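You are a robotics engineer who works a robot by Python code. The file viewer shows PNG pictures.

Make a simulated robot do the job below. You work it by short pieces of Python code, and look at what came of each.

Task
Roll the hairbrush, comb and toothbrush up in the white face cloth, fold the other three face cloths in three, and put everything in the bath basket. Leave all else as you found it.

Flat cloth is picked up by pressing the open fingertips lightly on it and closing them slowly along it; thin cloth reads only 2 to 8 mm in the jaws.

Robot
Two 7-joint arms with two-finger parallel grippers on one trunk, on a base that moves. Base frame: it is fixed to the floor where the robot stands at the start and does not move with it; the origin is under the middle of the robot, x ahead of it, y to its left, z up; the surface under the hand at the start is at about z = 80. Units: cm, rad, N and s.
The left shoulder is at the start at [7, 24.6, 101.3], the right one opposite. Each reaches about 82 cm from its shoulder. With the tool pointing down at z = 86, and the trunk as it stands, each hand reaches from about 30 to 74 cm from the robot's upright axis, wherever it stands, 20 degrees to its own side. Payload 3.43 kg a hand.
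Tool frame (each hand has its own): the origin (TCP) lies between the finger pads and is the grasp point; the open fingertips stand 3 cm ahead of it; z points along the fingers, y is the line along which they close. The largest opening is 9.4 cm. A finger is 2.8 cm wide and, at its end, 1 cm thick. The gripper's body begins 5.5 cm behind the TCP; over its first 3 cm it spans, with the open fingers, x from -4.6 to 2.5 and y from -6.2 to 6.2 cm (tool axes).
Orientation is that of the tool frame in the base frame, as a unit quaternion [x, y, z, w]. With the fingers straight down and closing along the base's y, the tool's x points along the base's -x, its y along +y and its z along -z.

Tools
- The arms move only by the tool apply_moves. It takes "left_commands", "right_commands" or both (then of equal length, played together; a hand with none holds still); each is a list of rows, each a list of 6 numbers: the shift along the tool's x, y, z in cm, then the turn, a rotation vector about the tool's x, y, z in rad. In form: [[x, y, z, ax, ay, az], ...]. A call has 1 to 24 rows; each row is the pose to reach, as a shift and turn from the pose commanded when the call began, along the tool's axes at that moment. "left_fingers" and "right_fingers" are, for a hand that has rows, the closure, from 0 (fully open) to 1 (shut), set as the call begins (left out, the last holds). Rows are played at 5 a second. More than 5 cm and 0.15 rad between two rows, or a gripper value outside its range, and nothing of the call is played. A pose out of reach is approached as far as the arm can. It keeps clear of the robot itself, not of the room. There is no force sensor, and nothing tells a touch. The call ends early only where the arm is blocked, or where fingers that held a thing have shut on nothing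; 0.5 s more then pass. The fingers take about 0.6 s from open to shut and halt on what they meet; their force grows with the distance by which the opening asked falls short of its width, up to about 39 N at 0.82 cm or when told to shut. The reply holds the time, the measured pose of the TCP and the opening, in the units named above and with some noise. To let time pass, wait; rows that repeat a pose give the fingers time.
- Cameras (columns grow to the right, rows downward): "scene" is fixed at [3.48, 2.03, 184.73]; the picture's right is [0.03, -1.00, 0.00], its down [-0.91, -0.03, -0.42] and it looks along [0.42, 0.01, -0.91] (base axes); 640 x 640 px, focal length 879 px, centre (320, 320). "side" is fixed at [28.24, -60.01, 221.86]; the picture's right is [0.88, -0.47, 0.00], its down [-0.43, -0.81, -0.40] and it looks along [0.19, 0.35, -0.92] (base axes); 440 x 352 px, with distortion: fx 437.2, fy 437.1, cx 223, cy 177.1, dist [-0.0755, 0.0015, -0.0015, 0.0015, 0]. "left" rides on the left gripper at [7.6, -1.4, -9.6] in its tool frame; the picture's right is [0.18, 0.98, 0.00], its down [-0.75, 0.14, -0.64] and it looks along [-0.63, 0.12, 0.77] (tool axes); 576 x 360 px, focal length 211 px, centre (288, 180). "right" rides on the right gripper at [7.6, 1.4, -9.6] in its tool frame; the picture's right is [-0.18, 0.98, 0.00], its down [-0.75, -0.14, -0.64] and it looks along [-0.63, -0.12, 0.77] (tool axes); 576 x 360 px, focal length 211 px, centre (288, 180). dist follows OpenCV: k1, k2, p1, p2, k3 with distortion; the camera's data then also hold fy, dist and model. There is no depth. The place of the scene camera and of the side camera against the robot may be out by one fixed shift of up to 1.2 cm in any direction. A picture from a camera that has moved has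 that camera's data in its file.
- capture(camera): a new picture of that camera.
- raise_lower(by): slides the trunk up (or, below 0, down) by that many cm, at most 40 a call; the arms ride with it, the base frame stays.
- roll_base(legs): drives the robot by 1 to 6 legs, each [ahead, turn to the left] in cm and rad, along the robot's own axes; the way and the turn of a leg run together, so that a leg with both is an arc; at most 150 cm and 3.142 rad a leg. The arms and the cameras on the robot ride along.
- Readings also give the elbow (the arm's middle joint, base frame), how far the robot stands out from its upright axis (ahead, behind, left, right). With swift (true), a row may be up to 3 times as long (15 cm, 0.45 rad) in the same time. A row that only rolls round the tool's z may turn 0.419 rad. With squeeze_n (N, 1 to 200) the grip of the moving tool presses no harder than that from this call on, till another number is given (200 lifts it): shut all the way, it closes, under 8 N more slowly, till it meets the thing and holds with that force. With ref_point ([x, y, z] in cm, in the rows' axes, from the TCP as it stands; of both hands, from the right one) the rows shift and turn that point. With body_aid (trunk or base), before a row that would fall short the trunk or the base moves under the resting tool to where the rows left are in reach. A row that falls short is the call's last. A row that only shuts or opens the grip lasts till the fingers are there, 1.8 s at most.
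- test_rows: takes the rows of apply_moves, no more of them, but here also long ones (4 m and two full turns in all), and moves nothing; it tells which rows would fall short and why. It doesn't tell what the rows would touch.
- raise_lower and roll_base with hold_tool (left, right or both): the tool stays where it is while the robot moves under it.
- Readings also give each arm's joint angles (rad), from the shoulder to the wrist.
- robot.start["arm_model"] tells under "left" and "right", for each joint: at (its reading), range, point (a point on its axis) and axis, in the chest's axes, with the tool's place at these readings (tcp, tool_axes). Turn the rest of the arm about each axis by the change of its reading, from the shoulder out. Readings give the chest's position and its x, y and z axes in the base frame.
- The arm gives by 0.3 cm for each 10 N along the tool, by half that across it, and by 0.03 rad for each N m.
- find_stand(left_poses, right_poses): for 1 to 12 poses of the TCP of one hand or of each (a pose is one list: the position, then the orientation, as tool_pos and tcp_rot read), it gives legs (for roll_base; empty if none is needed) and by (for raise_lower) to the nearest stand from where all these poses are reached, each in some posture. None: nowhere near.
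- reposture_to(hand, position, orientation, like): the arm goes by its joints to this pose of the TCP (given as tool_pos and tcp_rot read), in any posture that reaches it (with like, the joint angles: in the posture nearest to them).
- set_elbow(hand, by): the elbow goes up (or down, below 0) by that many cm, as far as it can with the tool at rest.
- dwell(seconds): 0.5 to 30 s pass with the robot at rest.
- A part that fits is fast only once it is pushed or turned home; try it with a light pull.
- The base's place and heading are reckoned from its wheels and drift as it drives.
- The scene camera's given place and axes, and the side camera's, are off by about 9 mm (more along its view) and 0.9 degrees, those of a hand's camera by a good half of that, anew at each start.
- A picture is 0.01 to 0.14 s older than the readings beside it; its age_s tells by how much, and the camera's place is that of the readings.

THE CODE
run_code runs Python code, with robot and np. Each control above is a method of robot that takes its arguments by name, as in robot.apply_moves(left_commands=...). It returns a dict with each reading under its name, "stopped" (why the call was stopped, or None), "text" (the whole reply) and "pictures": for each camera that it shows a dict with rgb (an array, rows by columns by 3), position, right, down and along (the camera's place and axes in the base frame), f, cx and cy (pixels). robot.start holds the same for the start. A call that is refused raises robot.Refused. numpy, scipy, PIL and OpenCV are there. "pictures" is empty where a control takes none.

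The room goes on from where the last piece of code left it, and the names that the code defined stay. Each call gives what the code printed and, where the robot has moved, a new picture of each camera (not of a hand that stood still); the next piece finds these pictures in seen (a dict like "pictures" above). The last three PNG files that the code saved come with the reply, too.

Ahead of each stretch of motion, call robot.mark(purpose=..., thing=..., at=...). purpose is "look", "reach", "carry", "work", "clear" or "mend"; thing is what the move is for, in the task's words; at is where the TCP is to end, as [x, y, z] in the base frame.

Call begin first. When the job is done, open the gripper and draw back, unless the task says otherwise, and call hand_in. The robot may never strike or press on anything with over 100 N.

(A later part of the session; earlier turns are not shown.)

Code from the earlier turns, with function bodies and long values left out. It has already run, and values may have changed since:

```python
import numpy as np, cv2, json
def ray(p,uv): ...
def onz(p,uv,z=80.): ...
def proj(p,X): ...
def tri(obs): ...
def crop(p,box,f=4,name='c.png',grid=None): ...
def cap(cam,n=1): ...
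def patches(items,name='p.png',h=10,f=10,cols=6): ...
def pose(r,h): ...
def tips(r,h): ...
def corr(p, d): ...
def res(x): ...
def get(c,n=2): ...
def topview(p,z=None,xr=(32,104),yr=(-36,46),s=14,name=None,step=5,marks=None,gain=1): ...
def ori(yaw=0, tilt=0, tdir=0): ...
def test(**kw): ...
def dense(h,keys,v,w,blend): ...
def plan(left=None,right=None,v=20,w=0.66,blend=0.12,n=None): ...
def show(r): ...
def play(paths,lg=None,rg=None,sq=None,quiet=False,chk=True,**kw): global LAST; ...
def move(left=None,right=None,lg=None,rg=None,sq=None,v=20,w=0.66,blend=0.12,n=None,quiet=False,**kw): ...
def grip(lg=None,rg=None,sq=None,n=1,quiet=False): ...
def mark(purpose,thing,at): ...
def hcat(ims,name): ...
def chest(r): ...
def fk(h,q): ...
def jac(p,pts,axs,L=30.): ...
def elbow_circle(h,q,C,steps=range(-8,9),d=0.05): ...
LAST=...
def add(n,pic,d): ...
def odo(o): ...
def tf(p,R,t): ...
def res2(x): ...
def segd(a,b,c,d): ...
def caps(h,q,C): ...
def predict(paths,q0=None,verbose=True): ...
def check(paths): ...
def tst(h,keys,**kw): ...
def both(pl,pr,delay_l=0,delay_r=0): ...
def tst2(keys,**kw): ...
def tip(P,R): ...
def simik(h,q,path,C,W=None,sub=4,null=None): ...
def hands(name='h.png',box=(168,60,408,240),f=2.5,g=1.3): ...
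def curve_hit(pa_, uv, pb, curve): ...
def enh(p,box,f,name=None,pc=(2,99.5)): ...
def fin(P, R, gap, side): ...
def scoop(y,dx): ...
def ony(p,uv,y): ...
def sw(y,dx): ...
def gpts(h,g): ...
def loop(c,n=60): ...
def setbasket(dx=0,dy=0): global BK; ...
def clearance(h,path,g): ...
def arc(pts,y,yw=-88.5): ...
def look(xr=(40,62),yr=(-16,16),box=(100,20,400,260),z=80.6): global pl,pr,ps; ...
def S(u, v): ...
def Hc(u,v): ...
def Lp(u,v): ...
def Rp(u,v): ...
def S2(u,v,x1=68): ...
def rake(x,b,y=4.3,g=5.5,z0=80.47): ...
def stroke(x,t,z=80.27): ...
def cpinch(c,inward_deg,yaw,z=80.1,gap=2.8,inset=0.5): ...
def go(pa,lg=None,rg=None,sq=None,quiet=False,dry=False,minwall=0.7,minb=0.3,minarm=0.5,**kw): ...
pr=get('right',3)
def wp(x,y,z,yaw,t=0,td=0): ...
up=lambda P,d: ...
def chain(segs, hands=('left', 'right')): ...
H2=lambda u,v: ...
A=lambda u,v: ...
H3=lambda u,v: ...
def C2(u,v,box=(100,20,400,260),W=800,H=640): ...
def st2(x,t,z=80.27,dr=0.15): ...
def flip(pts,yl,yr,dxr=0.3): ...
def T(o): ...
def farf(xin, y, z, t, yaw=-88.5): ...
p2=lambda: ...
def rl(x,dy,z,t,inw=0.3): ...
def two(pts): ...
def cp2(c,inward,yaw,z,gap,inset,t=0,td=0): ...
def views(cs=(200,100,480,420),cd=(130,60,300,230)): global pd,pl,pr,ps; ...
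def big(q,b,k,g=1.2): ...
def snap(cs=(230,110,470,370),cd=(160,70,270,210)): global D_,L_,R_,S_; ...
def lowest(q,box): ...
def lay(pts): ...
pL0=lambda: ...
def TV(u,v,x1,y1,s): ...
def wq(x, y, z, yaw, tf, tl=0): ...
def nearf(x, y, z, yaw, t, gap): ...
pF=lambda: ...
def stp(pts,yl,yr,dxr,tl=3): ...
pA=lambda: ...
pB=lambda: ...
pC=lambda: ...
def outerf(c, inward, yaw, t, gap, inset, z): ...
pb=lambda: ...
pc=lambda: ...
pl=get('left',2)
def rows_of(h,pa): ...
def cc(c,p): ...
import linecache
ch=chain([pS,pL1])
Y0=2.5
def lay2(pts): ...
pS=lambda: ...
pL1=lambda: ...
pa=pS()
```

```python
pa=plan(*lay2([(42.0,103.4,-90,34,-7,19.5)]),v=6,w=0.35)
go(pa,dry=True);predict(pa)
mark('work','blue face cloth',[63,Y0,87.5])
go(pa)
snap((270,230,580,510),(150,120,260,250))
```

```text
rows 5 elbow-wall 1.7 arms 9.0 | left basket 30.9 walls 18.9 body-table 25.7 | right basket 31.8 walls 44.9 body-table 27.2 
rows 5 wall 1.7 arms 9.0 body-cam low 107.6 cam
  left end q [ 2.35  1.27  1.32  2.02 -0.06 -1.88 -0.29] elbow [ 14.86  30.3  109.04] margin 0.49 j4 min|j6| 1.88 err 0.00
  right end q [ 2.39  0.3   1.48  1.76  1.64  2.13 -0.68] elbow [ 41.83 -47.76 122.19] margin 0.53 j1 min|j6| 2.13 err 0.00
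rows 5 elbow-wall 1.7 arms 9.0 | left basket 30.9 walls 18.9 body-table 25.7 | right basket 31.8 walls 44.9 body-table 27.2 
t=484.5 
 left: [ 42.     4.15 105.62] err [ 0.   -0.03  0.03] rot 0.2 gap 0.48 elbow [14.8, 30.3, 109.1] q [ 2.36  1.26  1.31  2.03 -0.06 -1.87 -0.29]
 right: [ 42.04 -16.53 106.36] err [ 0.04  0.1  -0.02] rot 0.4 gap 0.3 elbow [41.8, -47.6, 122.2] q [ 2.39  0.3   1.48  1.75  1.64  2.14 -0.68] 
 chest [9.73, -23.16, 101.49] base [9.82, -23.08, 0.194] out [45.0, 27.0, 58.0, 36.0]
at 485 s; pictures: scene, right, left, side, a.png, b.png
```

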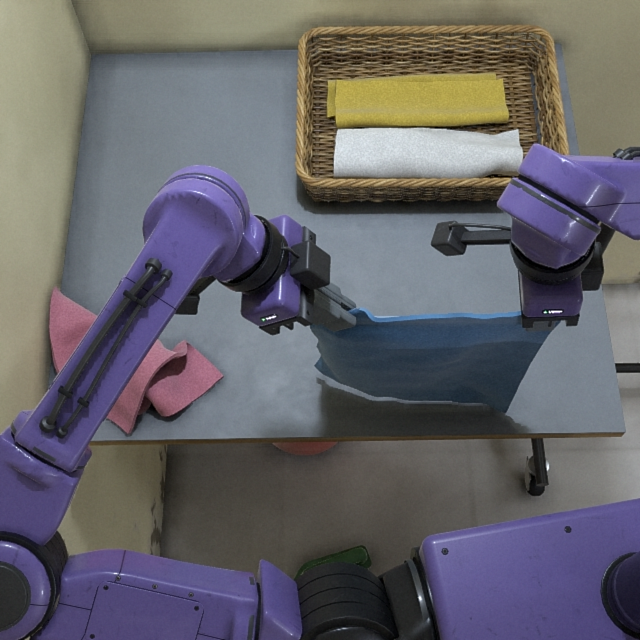

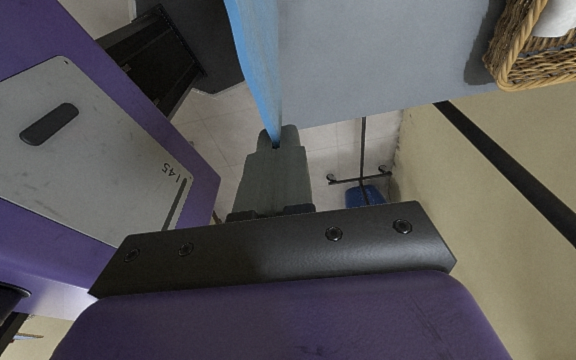

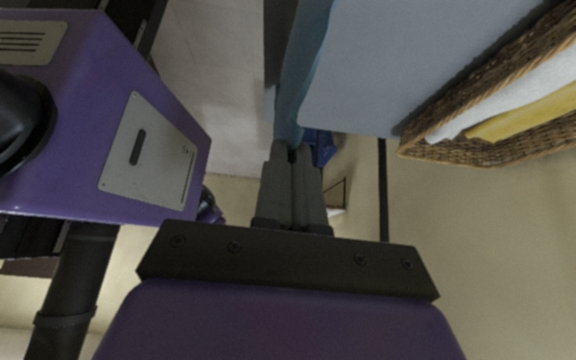

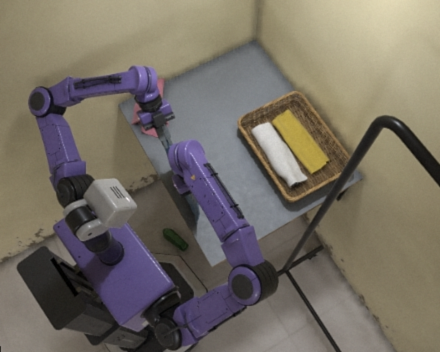

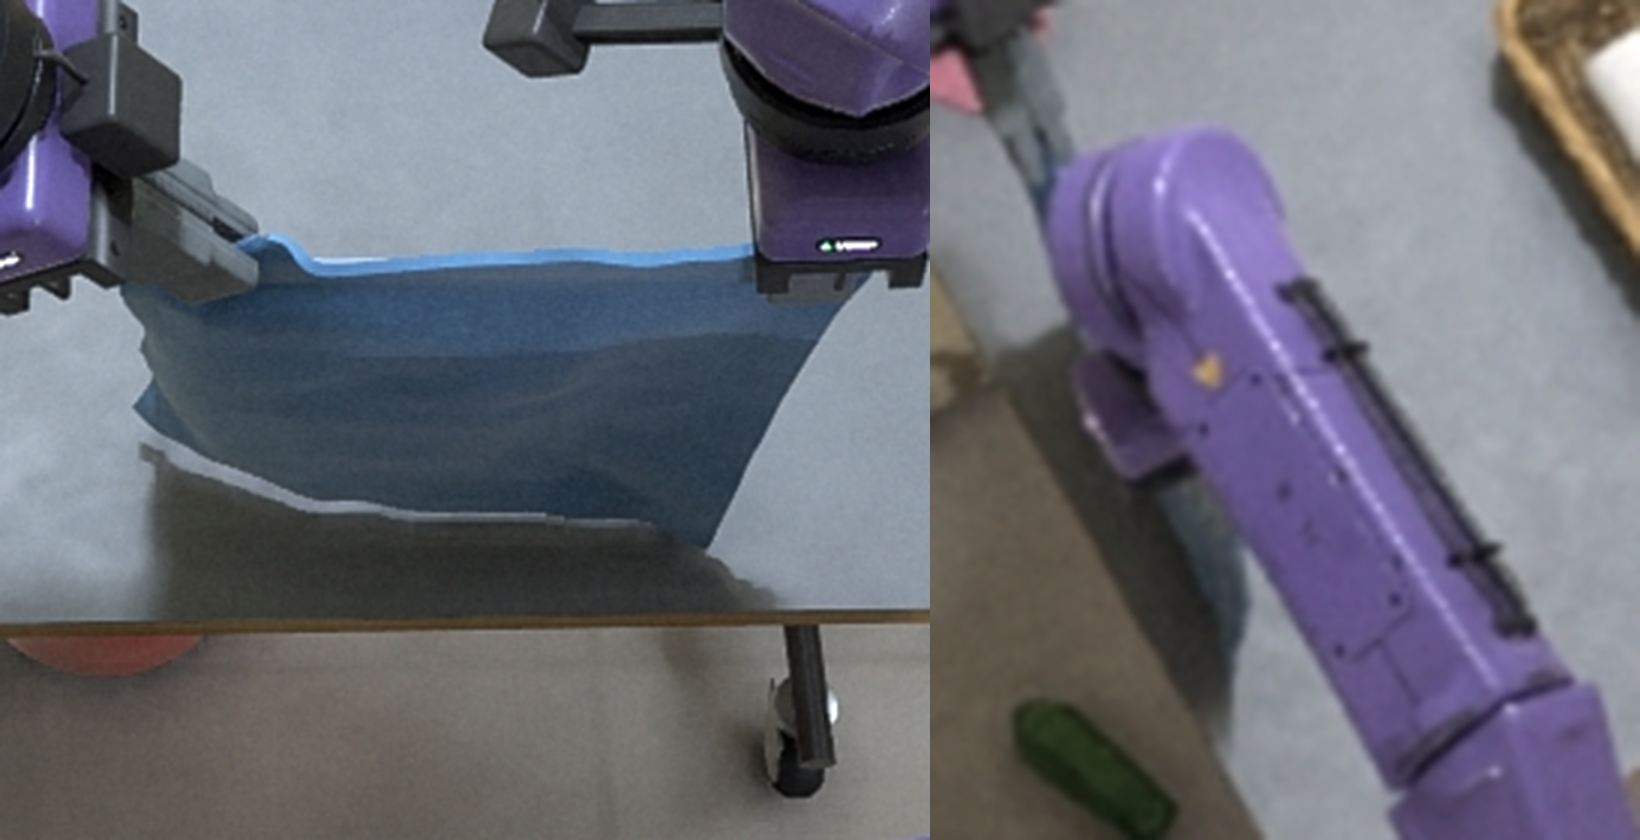

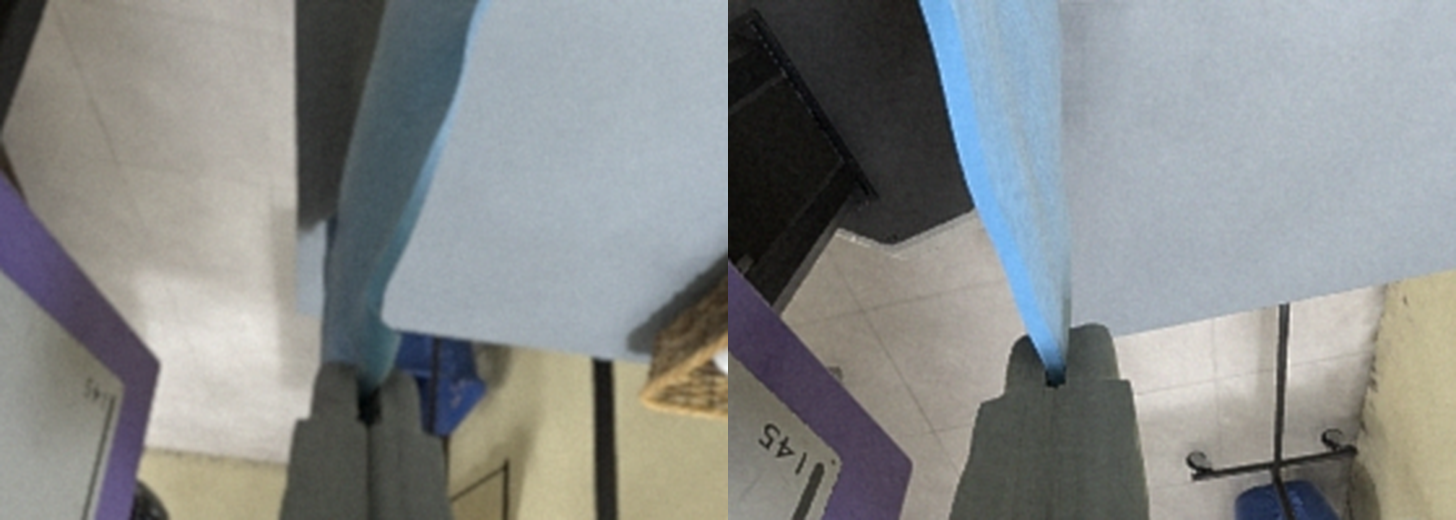

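```python
pa=plan(*lay2([(43.0,102.2,-89,33,-8,19.5),(46.4,100.5,-85,29,-9,19.5),(50.2,97.8,-80,24,-10,19.5),(54.2,94,-75,19,-10,19.55),(58,89.8,-71,15,-9,19.6),(61.5,86.2,-67,11,-8,19.7),(63,84.8,-65,10,-8,19.7)]),v=13)
go(pa)
look((36,70),(-25,10))
```

```text
rows 13 elbow-wall 1.8 arms 4.5 | left basket 4.2 walls 19.1 body-table 8.1 | right basket 5.1 walls 31.2 body-table 8.6 
t=487.7 
 left: [63.06  2.95 87.5 ] err [ 0.06 -0.07  0.05] rot 0.5 gap 0.48 elbow [32.8, 20.4, 110.2] q [ 1.97  0.57  1.12  1.39 -0.56 -1.59 -0.18]
 right: [ 63.01 -16.66  87.76] err [ 0.01  0.12 -0.01] rot 0.6 gap 0.3 elbow [48.6, -43.8, 111.9] q [ 1.98  0.21  1.15  1.33  1.43  1.82 -0.95] 
 chest [9.75, -23.14, 101.52] base [9.82, -23.08, 0.194] out [64.0, 27.0, 46.0, 36.0]
at 488 s; pictures: scene, right, left, side, b.png, c.png
```

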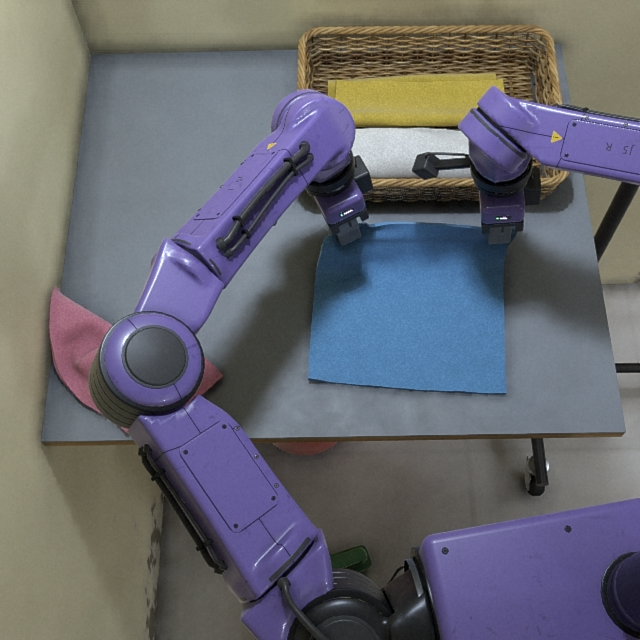

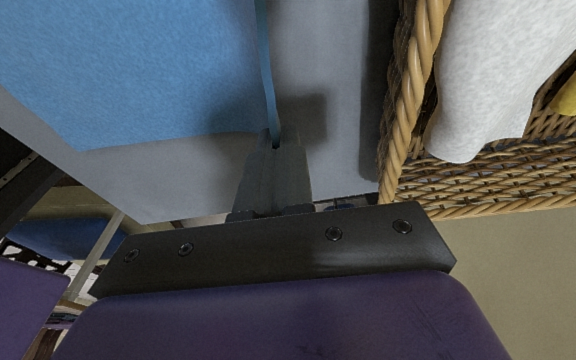

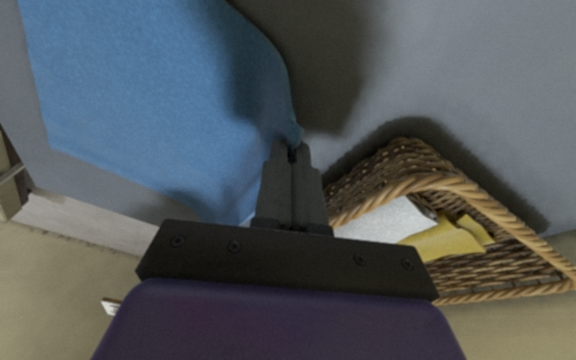

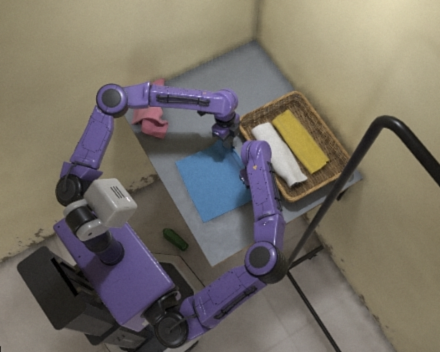

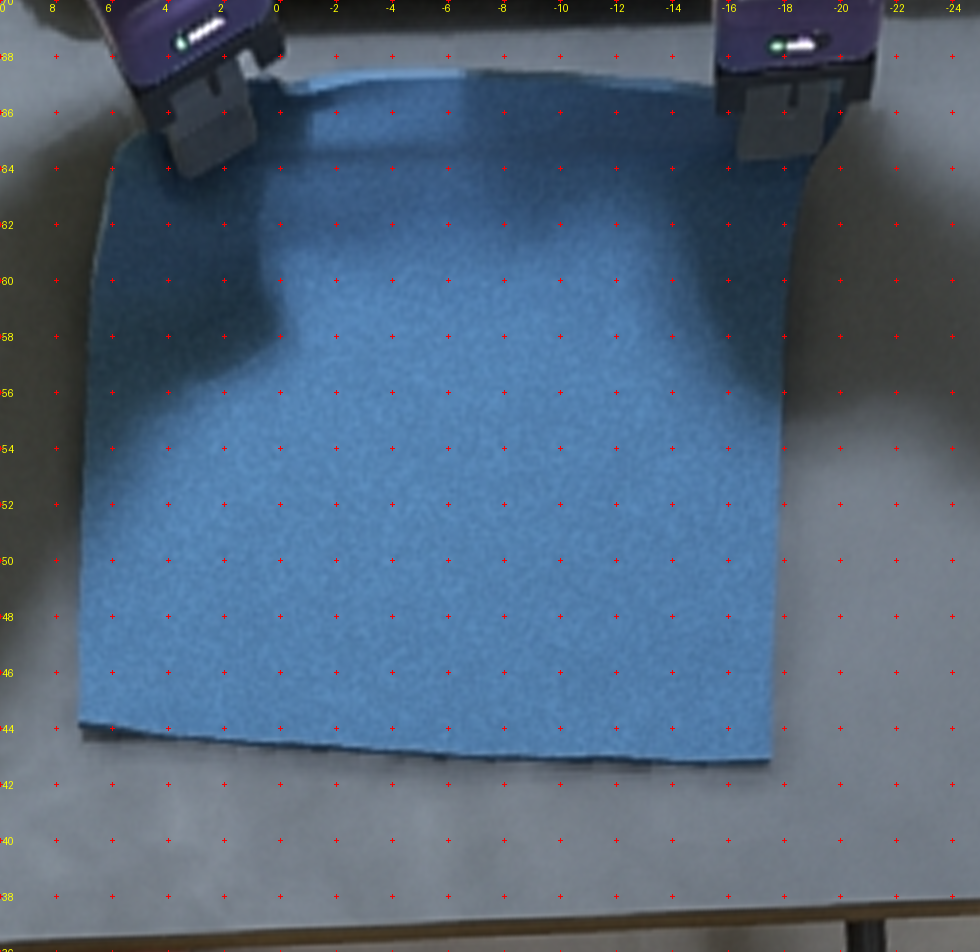

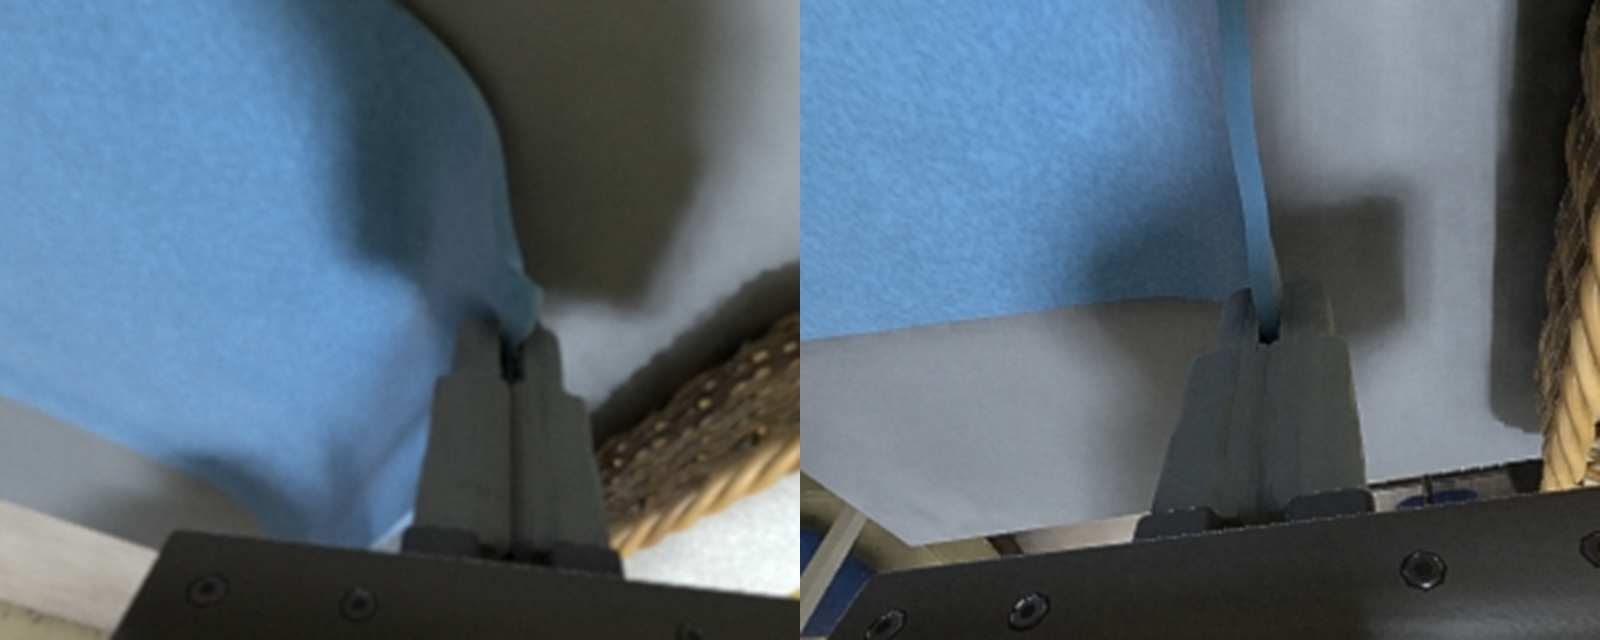

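```python
L=[wq(61.6,2.6,85.4,-82,6,-14),wq(59.0,2.75,84.8,-102,16,-13),wq(56.8,2.9,83.3,-118,26,-8),wq(55.8,3.0,82.4,-126,30,-5)]
R=[wq(61.0,-17.0,85.7,-91,6,-8),wq(57.8,-16.75,85.1,-91.5,16,-8),wq(55.2,-16.55,83.3,-92,26,-8),wq(54.1,-16.45,82.2,-92,30,-8)]
pa=plan(L,R,v=9,w=0.6)
mark('work','blue face cloth',pa['left'][-1][0])
go(pa)
look((40,66),(-23,12))
```

```text
rows 13 elbow-wall 3.1 arms 2.6 | left basket 4.4 walls 24.4 body-table 4.7 | right basket 5.3 walls 31.7 body-table 4.6 
t=490.8 
 left: [54.29  3.19 85.09] err [-0.01 -0.06  0.1 ] rot 0.4 gap 0.48 elbow [22.1, 29.1, 106.5] q [ 1.96  1.07  1.16  2.22 -1.53 -1.22 -0.82]
 right: [ 52.71 -15.97  84.81] err [0.11 0.08 0.04] rot 0.6 gap 0.3 elbow [46.9, -43.7, 115.4] q [ 2.12  0.19  1.13  1.99  1.    1.65 -0.1 ] 
 chest [9.72, -23.15, 101.44] base [9.82, -23.08, 0.194] out [52.0, 27.0, 56.0, 34.0]
at 491 s; pictures: scene, right, left, side, b.png, c.png
```

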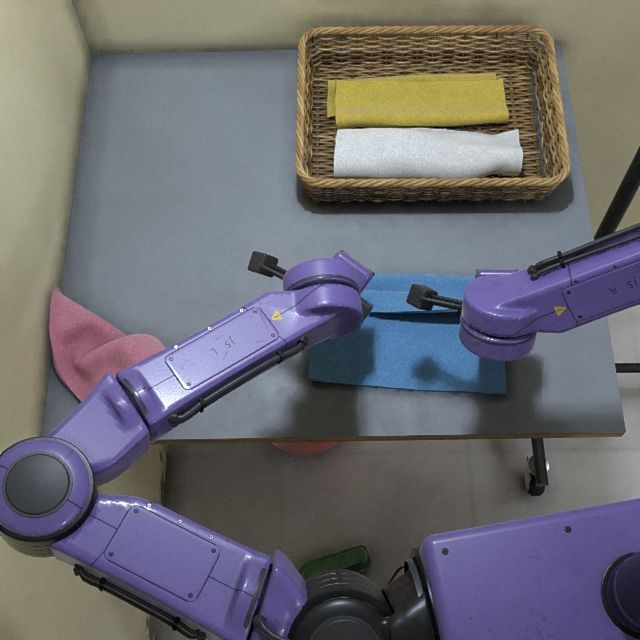

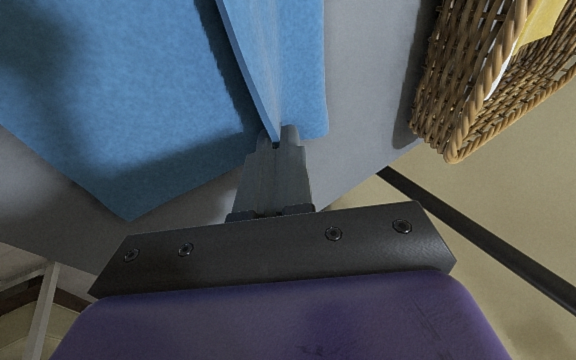

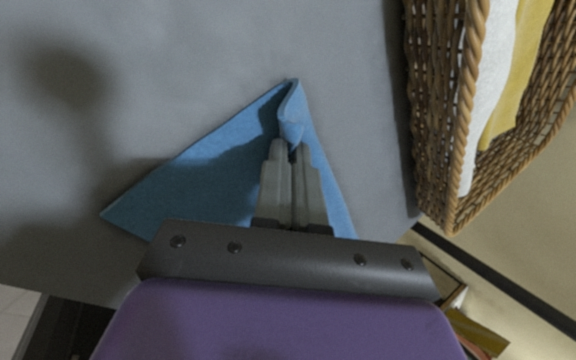

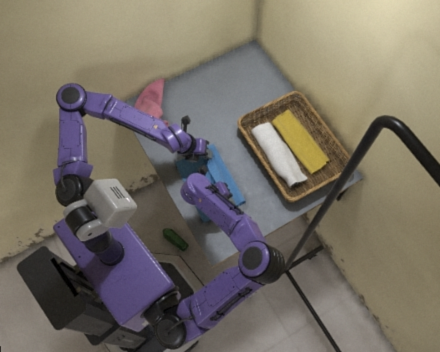

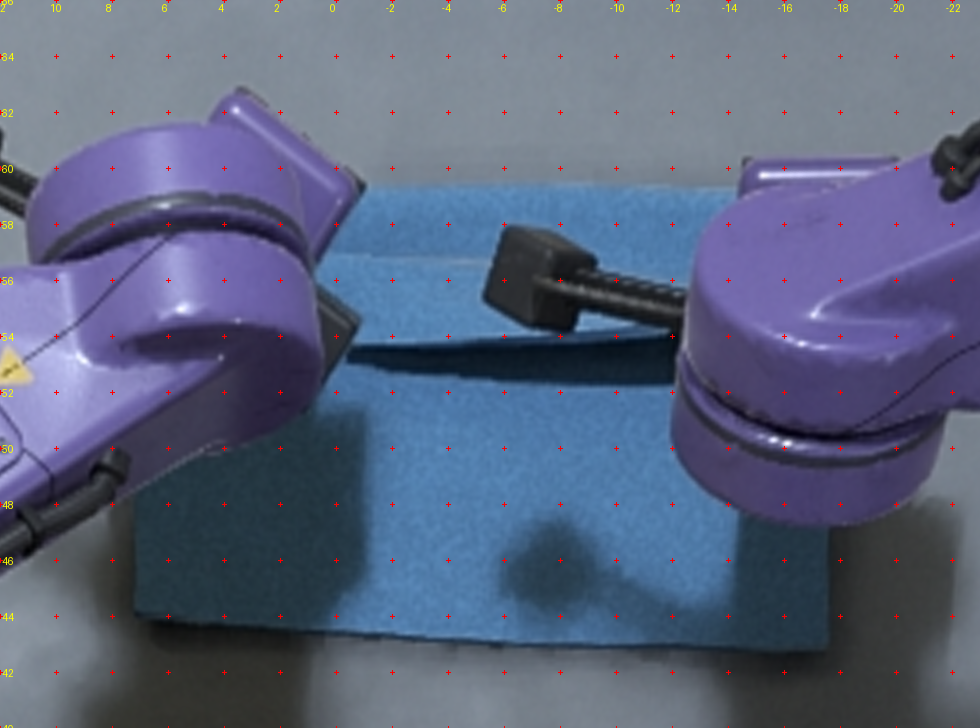

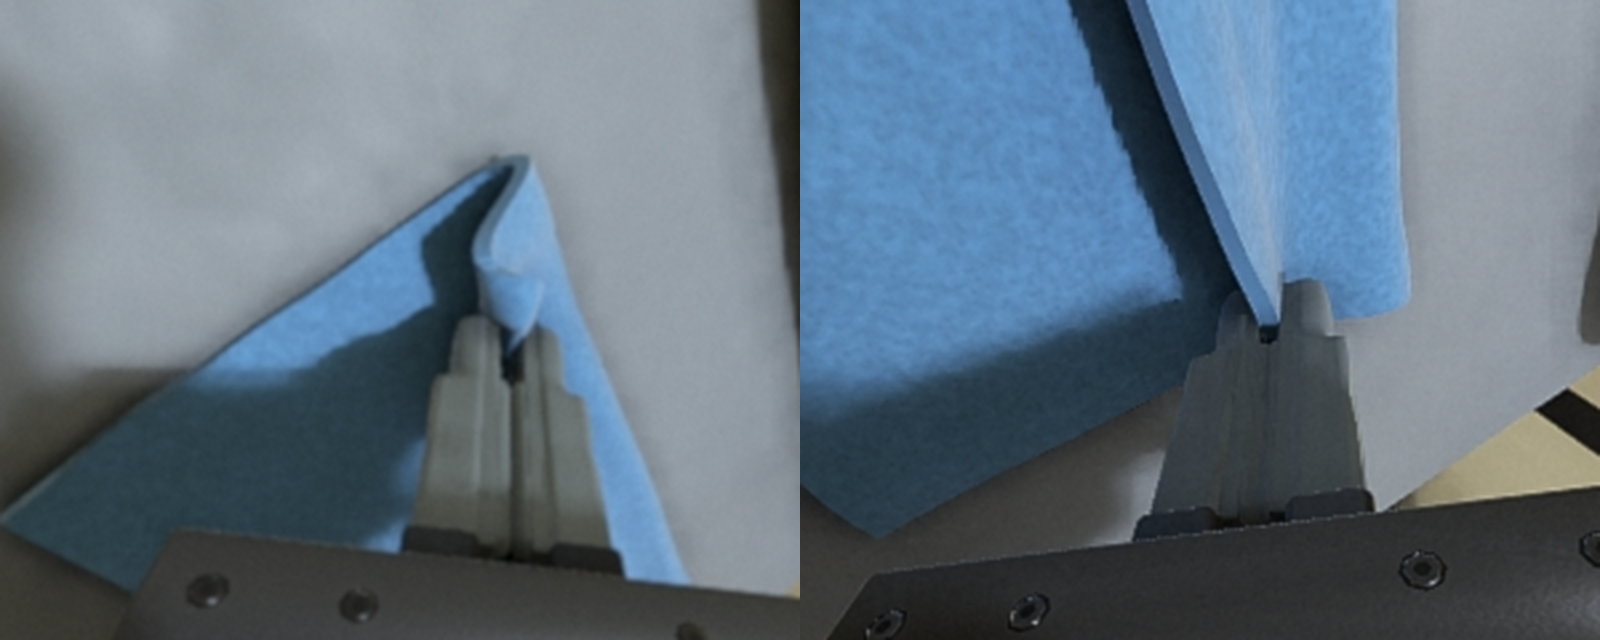

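```python
for z in (80.3,80.7,81.1): print(z,'L fold',onz(pl,C2(522,157),z).round(2),onz(pl,C2(690,580),z).round(2),'R fold',onz(pr,C2(610,290),z).round(2),onz(pr,C2(597,10),z).round(2))
print('near L',onz(pl,C2(2,517),80.33).round(2),'near R',onz(pr,C2(82,538),80.33).round(2))
```

```text
80.3 L fold [59.87  6.65 80.3 ] [ 59.58 -18.06  80.3 ] R fold [ 59.84 -18.64  80.3 ] [ 59.75 -10.81  80.3 ]
80.7 L fold [59.68  6.81 80.7 ] [ 59.4  -17.23  80.7 ] R fold [ 59.54 -18.29  80.7 ] [ 59.45 -10.71  80.7 ]
81.1 L fold [59.49  6.96 81.1 ] [ 59.22 -16.4   81.1 ] R fold [ 59.24 -17.94  81.1 ] [ 59.15 -10.6   81.1 ]
near L [44.22  7.1  80.33] near R [ 43.15 -17.76  80.33]
at 491 s; pictures: none, as the robot has not moved
```

```python
L=[wq(56.9,2.95,83.2,-125,28,-5),wq(57.7,2.9,82.6,-125,28,-5)]
R=[wq(54.4,-16.45,82.5,-92,30,-8),wq(54.6,-16.4,82.2,-92,30,-8)]
go(plan(L,R,v=5,w=0.5))
look((40,66),(-23,12))
```

```text
rows 5 elbow-wall 3.3 arms 2.6 | left basket 10.4 walls 26.4 body-table 4.9 | right basket 14.5 walls 44.4 body-table 4.6 
t=492.3 
 left: [56.24  3.1  85.33] err [-0.05 -0.05  0.09] rot 0.4 gap 0.48 elbow [23.8, 28.3, 106.8] q [ 1.93  1.01  1.2   2.13 -1.46 -1.23 -0.85]
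 right: [ 53.18 -15.94  84.84] err [0.08 0.06 0.07] rot 0.4 gap 0.3 elbow [46.9, -43.7, 115.4] q [ 2.12  0.19  1.13  1.98  1.    1.65 -0.11] 
 chest [9.72, -23.15, 101.47] base [9.82, -23.08, 0.194] out [54.0, 27.0, 55.0, 34.0]
at 492 s; pictures: scene, right, left, side, b.png, c.png
```

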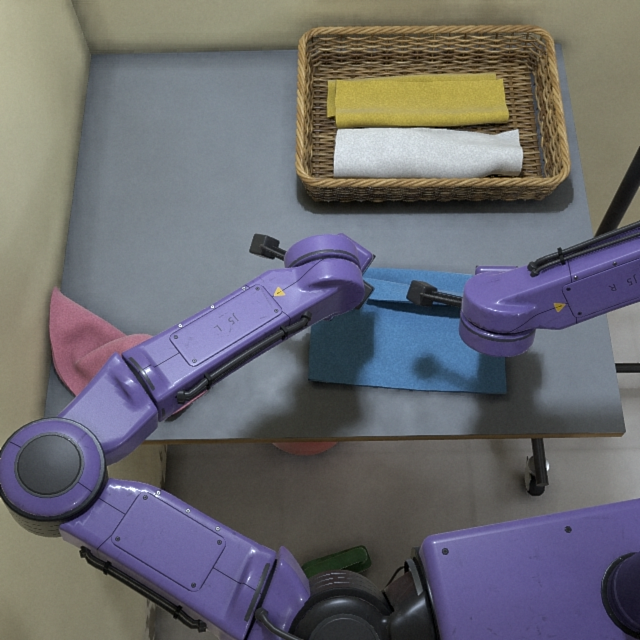

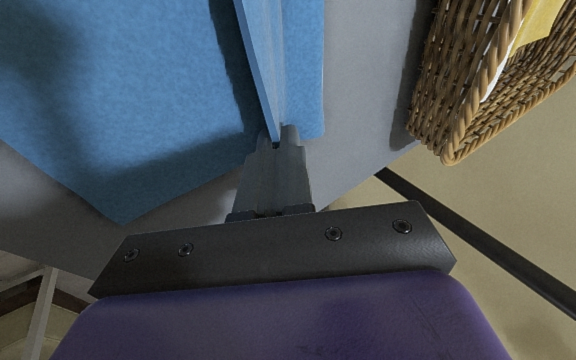

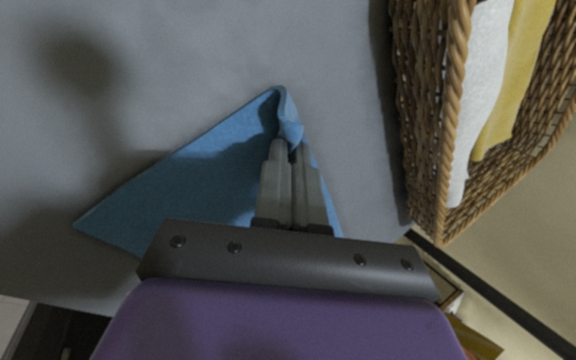

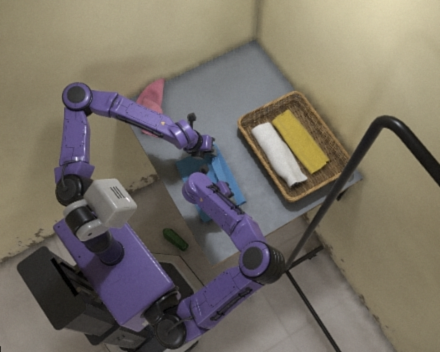

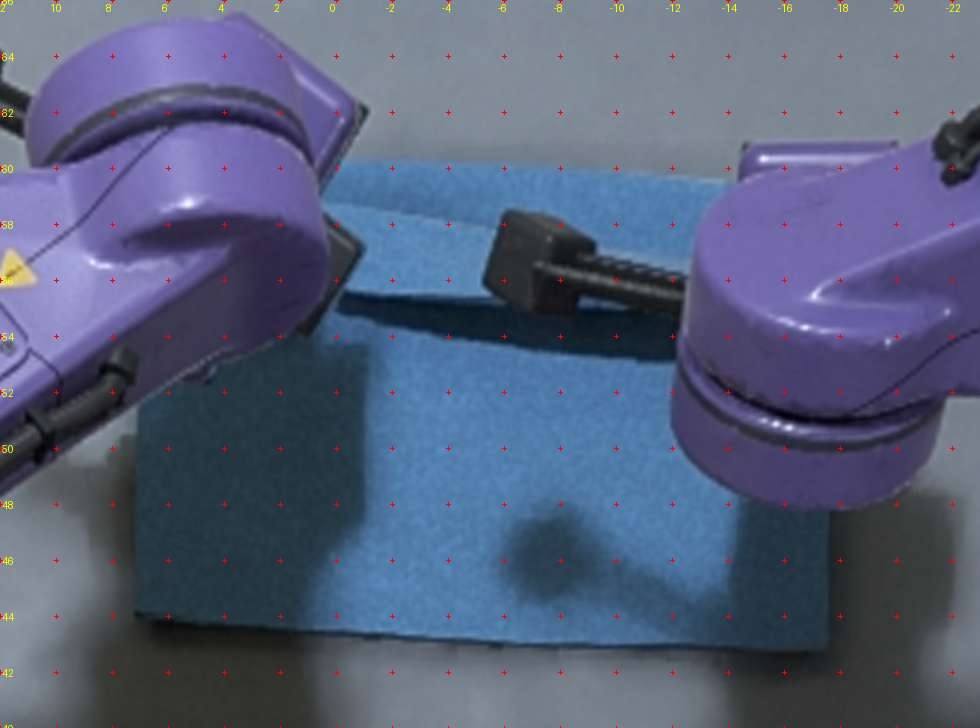

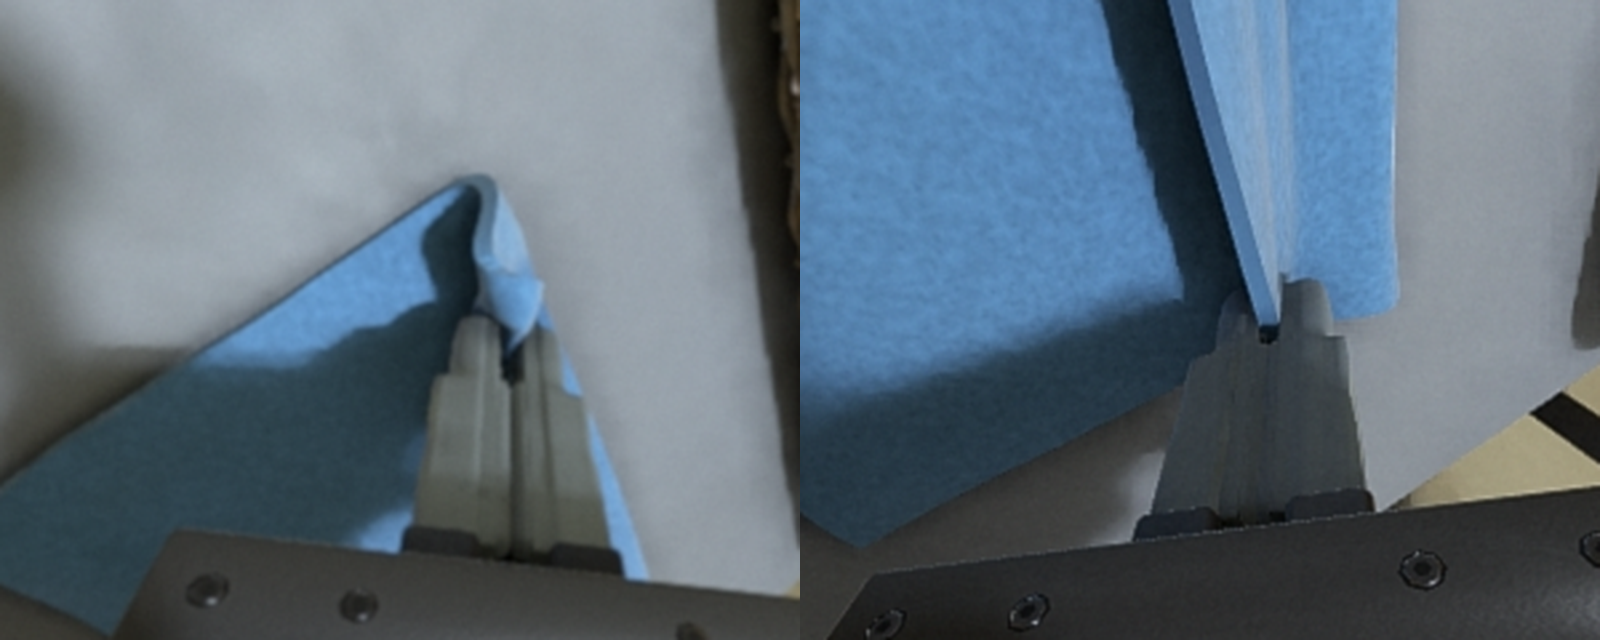

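```python
cL=np.array([44.15,7.12]);cR=np.array([43.0,-17.65])
PL=cp2(cL,-48,-138,80.07,3.8,0.9);PR=cp2(cR,44,-46,80.02,3.8,0.9)
p0=lambda:plan(left=[wq(57.0,3.3,82.9,-126,27,-5)],right=[wq(53.8,-16.55,82.55,-90,28,-6)],n=2)
p1=lambda:plan(left=[wq(55.0,4.6,84.4,-128,21,-4),wq(50.3,5.4,85,-133,10,-2),up(PL,2.5)],right=[wq(51.9,-16.9,84.2,-82,22,-4),wq(48.2,-16.3,85,-62,10,0),up(PR,2.5)],v=14)
go(chain([p0,p1,lambda:plan([PL],[PR])]),lg=3.8,rg=3.8,dry=True)
mark('clear','blue face cloth',[53.5,4.8,87])
go(p0(),lg=2.4,rg=2.2,quiet=True)
mark('reach','blue face cloth',PL[0])
go(p1(),lg=3.8,rg=3.8)
look((40,66),(-23,12))
```

```text
rows 14 elbow-wall 3.5 arms 3.6 | left basket 9.5 walls 25.2 body-table 4.1 | right basket 13.2 walls 43.6 body-table 4.1 
rows 2 elbow-wall 3.8 arms 3.6 | left basket 10.0 walls 26.2 body-table 4.9 | right basket 14.0 walls 44.3 body-table 4.4 
rows 9 elbow-wall 3.5 arms 4.4 | left basket 10.0 walls 25.2 body-table 5.1 | right basket 14.0 walls 44.4 body-table 4.8 
t=495.6 
 left: [46.07  5.08 85.62] err [0.05 0.04 0.05] rot 0.1 gap 3.77 elbow [22.4, 28.5, 108.7] q [ 2.07  1.03  1.13  2.17 -0.84 -1.72 -1.02]
 right: [ 45.01 -15.69  85.49] err [-0.    0.01 -0.03] rot 0.3 gap 3.77 elbow [48.3, -48.1, 112.6] q [ 2.    0.36  1.29  2.02  1.45  1.55 -1.04] 
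 chest [9.72, -23.15, 101.57] base [9.82, -23.08, 0.194] out [50.0, 27.0, 55.0, 38.0]
at 496 s; pictures: scene, right, left, side, b.png, c.png
```

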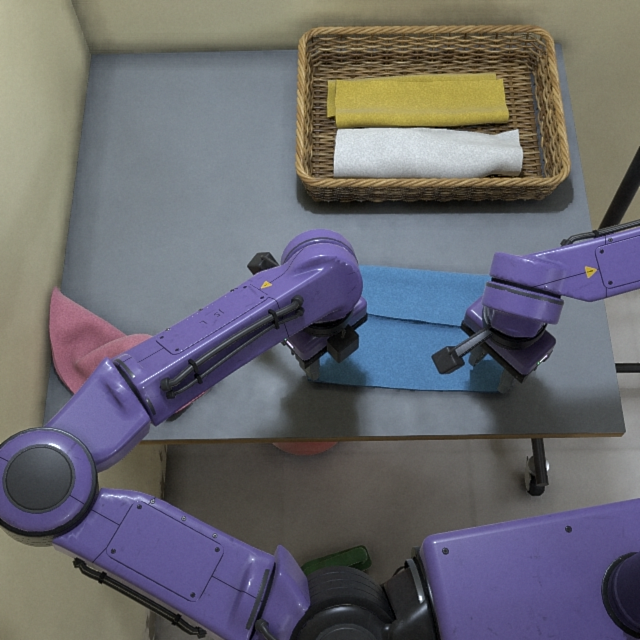

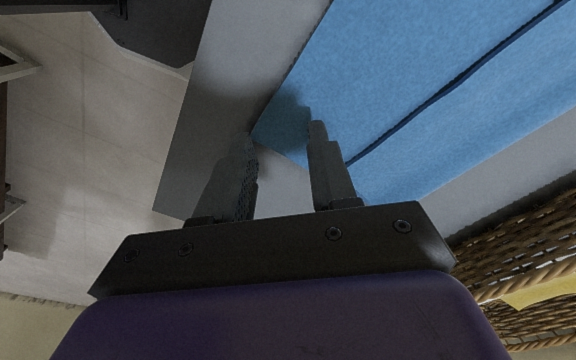

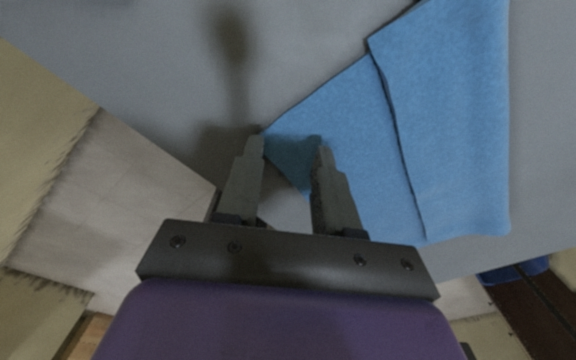

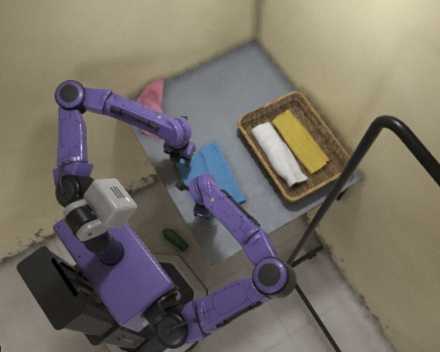

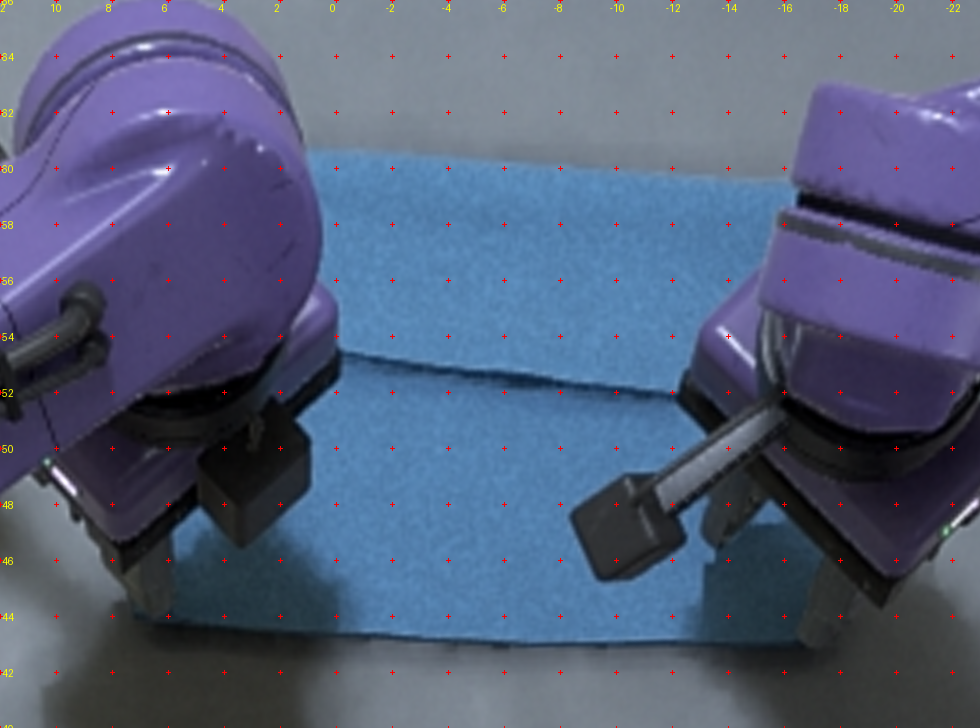

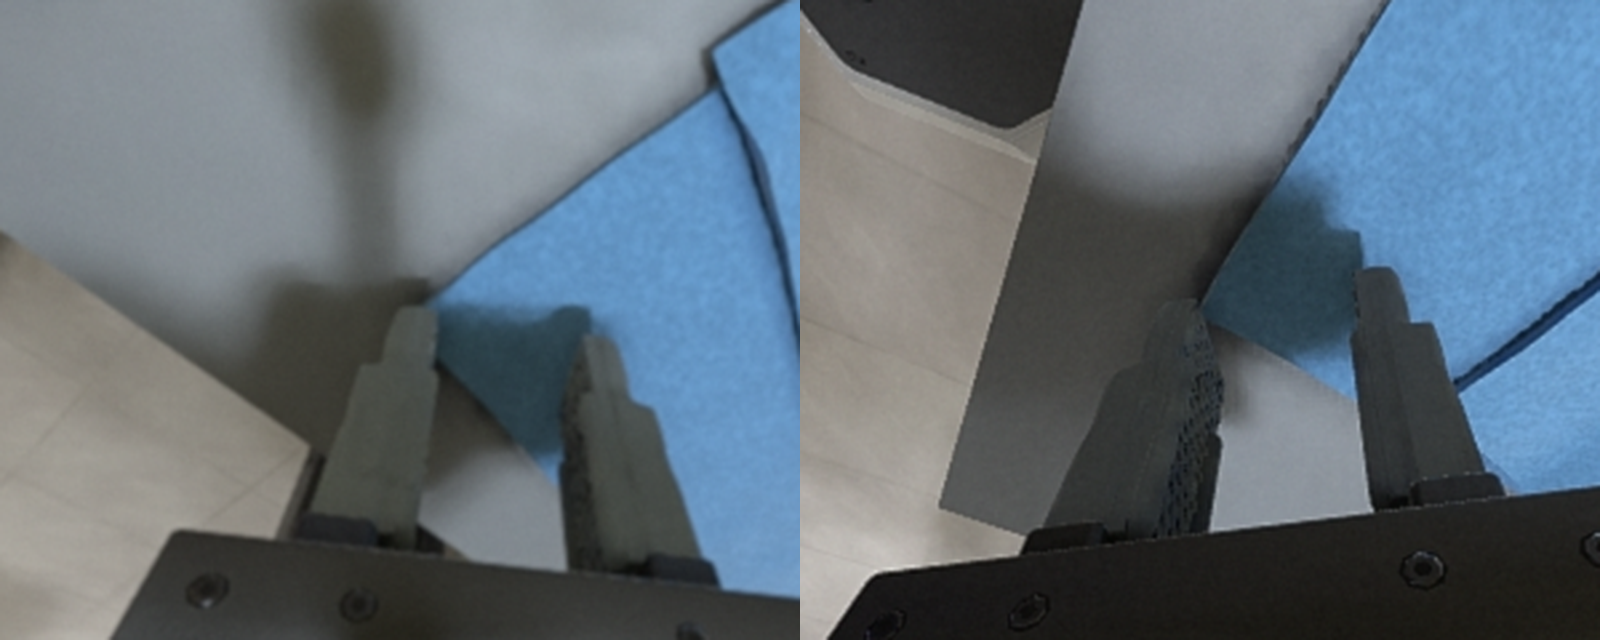

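```python
def isect(p1,p2,p3,p4):
    p1,p2,p3,p4=[np.array(p[:2],float) for p in (p1,p2,p3,p4)]
    t=np.linalg.solve(np.c_[p2-p1,p3-p4],p3-p1);return p1+t[0]*(p2-p1)
z=80.33
a_=isect(onz(pl,C2(715,92),z),onz(pl,C2(432,302),z),onz(pl,C2(553,482),z),onz(pl,C2(440,362),z))
b_=isect(onz(pr,C2(588,0),z),onz(pr,C2(405,300),z),onz(pr,C2(555,400),z),onz(pr,C2(410,320),z))
print(a_,b_)
print('flap L',[onz(pl,uv,80.7).round(2) for uv in ((368,38),(385,85),(400,140),(426,238))],'fold',[onz(pl,uv,80.8).round(2) for uv in ((508,5),(509,120),(510,230))])
print('flap R',[onz(pr,uv,80.7).round(2) for uv in ((348,166),(450,88),(560,4))],'fold',[onz(pr,uv,80.8).round(2) for uv in ((420,198),(500,150),(575,104))])
print('side L',onz(pl,C2(715,92),z).round(2),'side R',onz(pr,C2(555,400),z).round(2))
```

```text
[43.81  7.19] [ 43.18 -17.6 ]
flap L [array([54.26,  8.05, 80.7 ]), array([54.05,  4.9 , 80.7 ]), array([53.41,  0.18, 80.7 ]), array([ 51.31, -14.77,  80.7 ])] fold [array([60.79,  4.86, 80.8 ]), array([60.27, -2.97, 80.8 ]), array([ 59.23, -18.71,  80.8 ])]
flap R [array([ 51.34, -15.09,  80.7 ]), array([52.37, -6.76, 80.7 ]), array([53.07, -1.21, 80.7 ])] fold [array([ 59.58, -13.93,  80.8 ]), array([60.04, -7.18, 80.8 ]), array([60.26, -2.65, 80.8 ])]
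side L [53.96  7.14 80.33] side R [ 49.   -17.54  80.33]
at 496 s; pictures: none, as the robot has not moved
```

```python
cL=np.array([43.88,7.17]);cR=np.array([43.1,-17.62])
PL=cp2(cL,-47,-137,80.07,3.8,0.9);PR=cp2(cR,45,-45,80.02,3.8,0.9)
dv=lambda a:np.array([np.cos(np.radians(a)),np.sin(np.radians(a)),0])
go(plan(left=[PL],right=[PR],v=8),quiet=True)
mark('work','blue face cloth',PL[0]+1.2*dv(-47))
go(plan(left=[(PL[0]+1.2*dv(-47),PL[1])],right=[(PR[0]+1.2*dv(45),PR[1])],n=10),lg=0,rg=0,sq=7)
look((40,66),(-23,12))
```

```text
rows 4 elbow-wall 3.6 arms 7.1 | left basket 17.9 walls 26.3 body-table 4.1 | right basket 17.7 walls 46.4 body-table 4.1 
rows 10 elbow-wall 3.7 arms 5.7 | left basket 17.1 walls 26.3 body-table 4.1 | right basket 16.8 walls 45.6 body-table 4.1 
t=499.2 
 left: [46.59  4.22 83.38] err [-0.02 -0.02  0.31] rot 0.4 gap 0.33 elbow [23.6, 28.1, 108.3] q [ 2.02  0.99  1.11  2.16 -0.92 -1.64 -1.01]
 right: [ 45.86 -14.77  83.23] err [-0.07  0.02  0.21] rot 0.1 gap 0.52 elbow [48.8, -46.9, 111.4] q [ 1.96  0.32  1.26  1.97  1.41  1.51 -1.05] 
 chest [9.62, -23.18, 101.57] base [9.82, -23.08, 0.194] out [50.0, 27.0, 55.0, 37.0]
at 499 s; pictures: scene, right, left, side, b.png, c.png
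```

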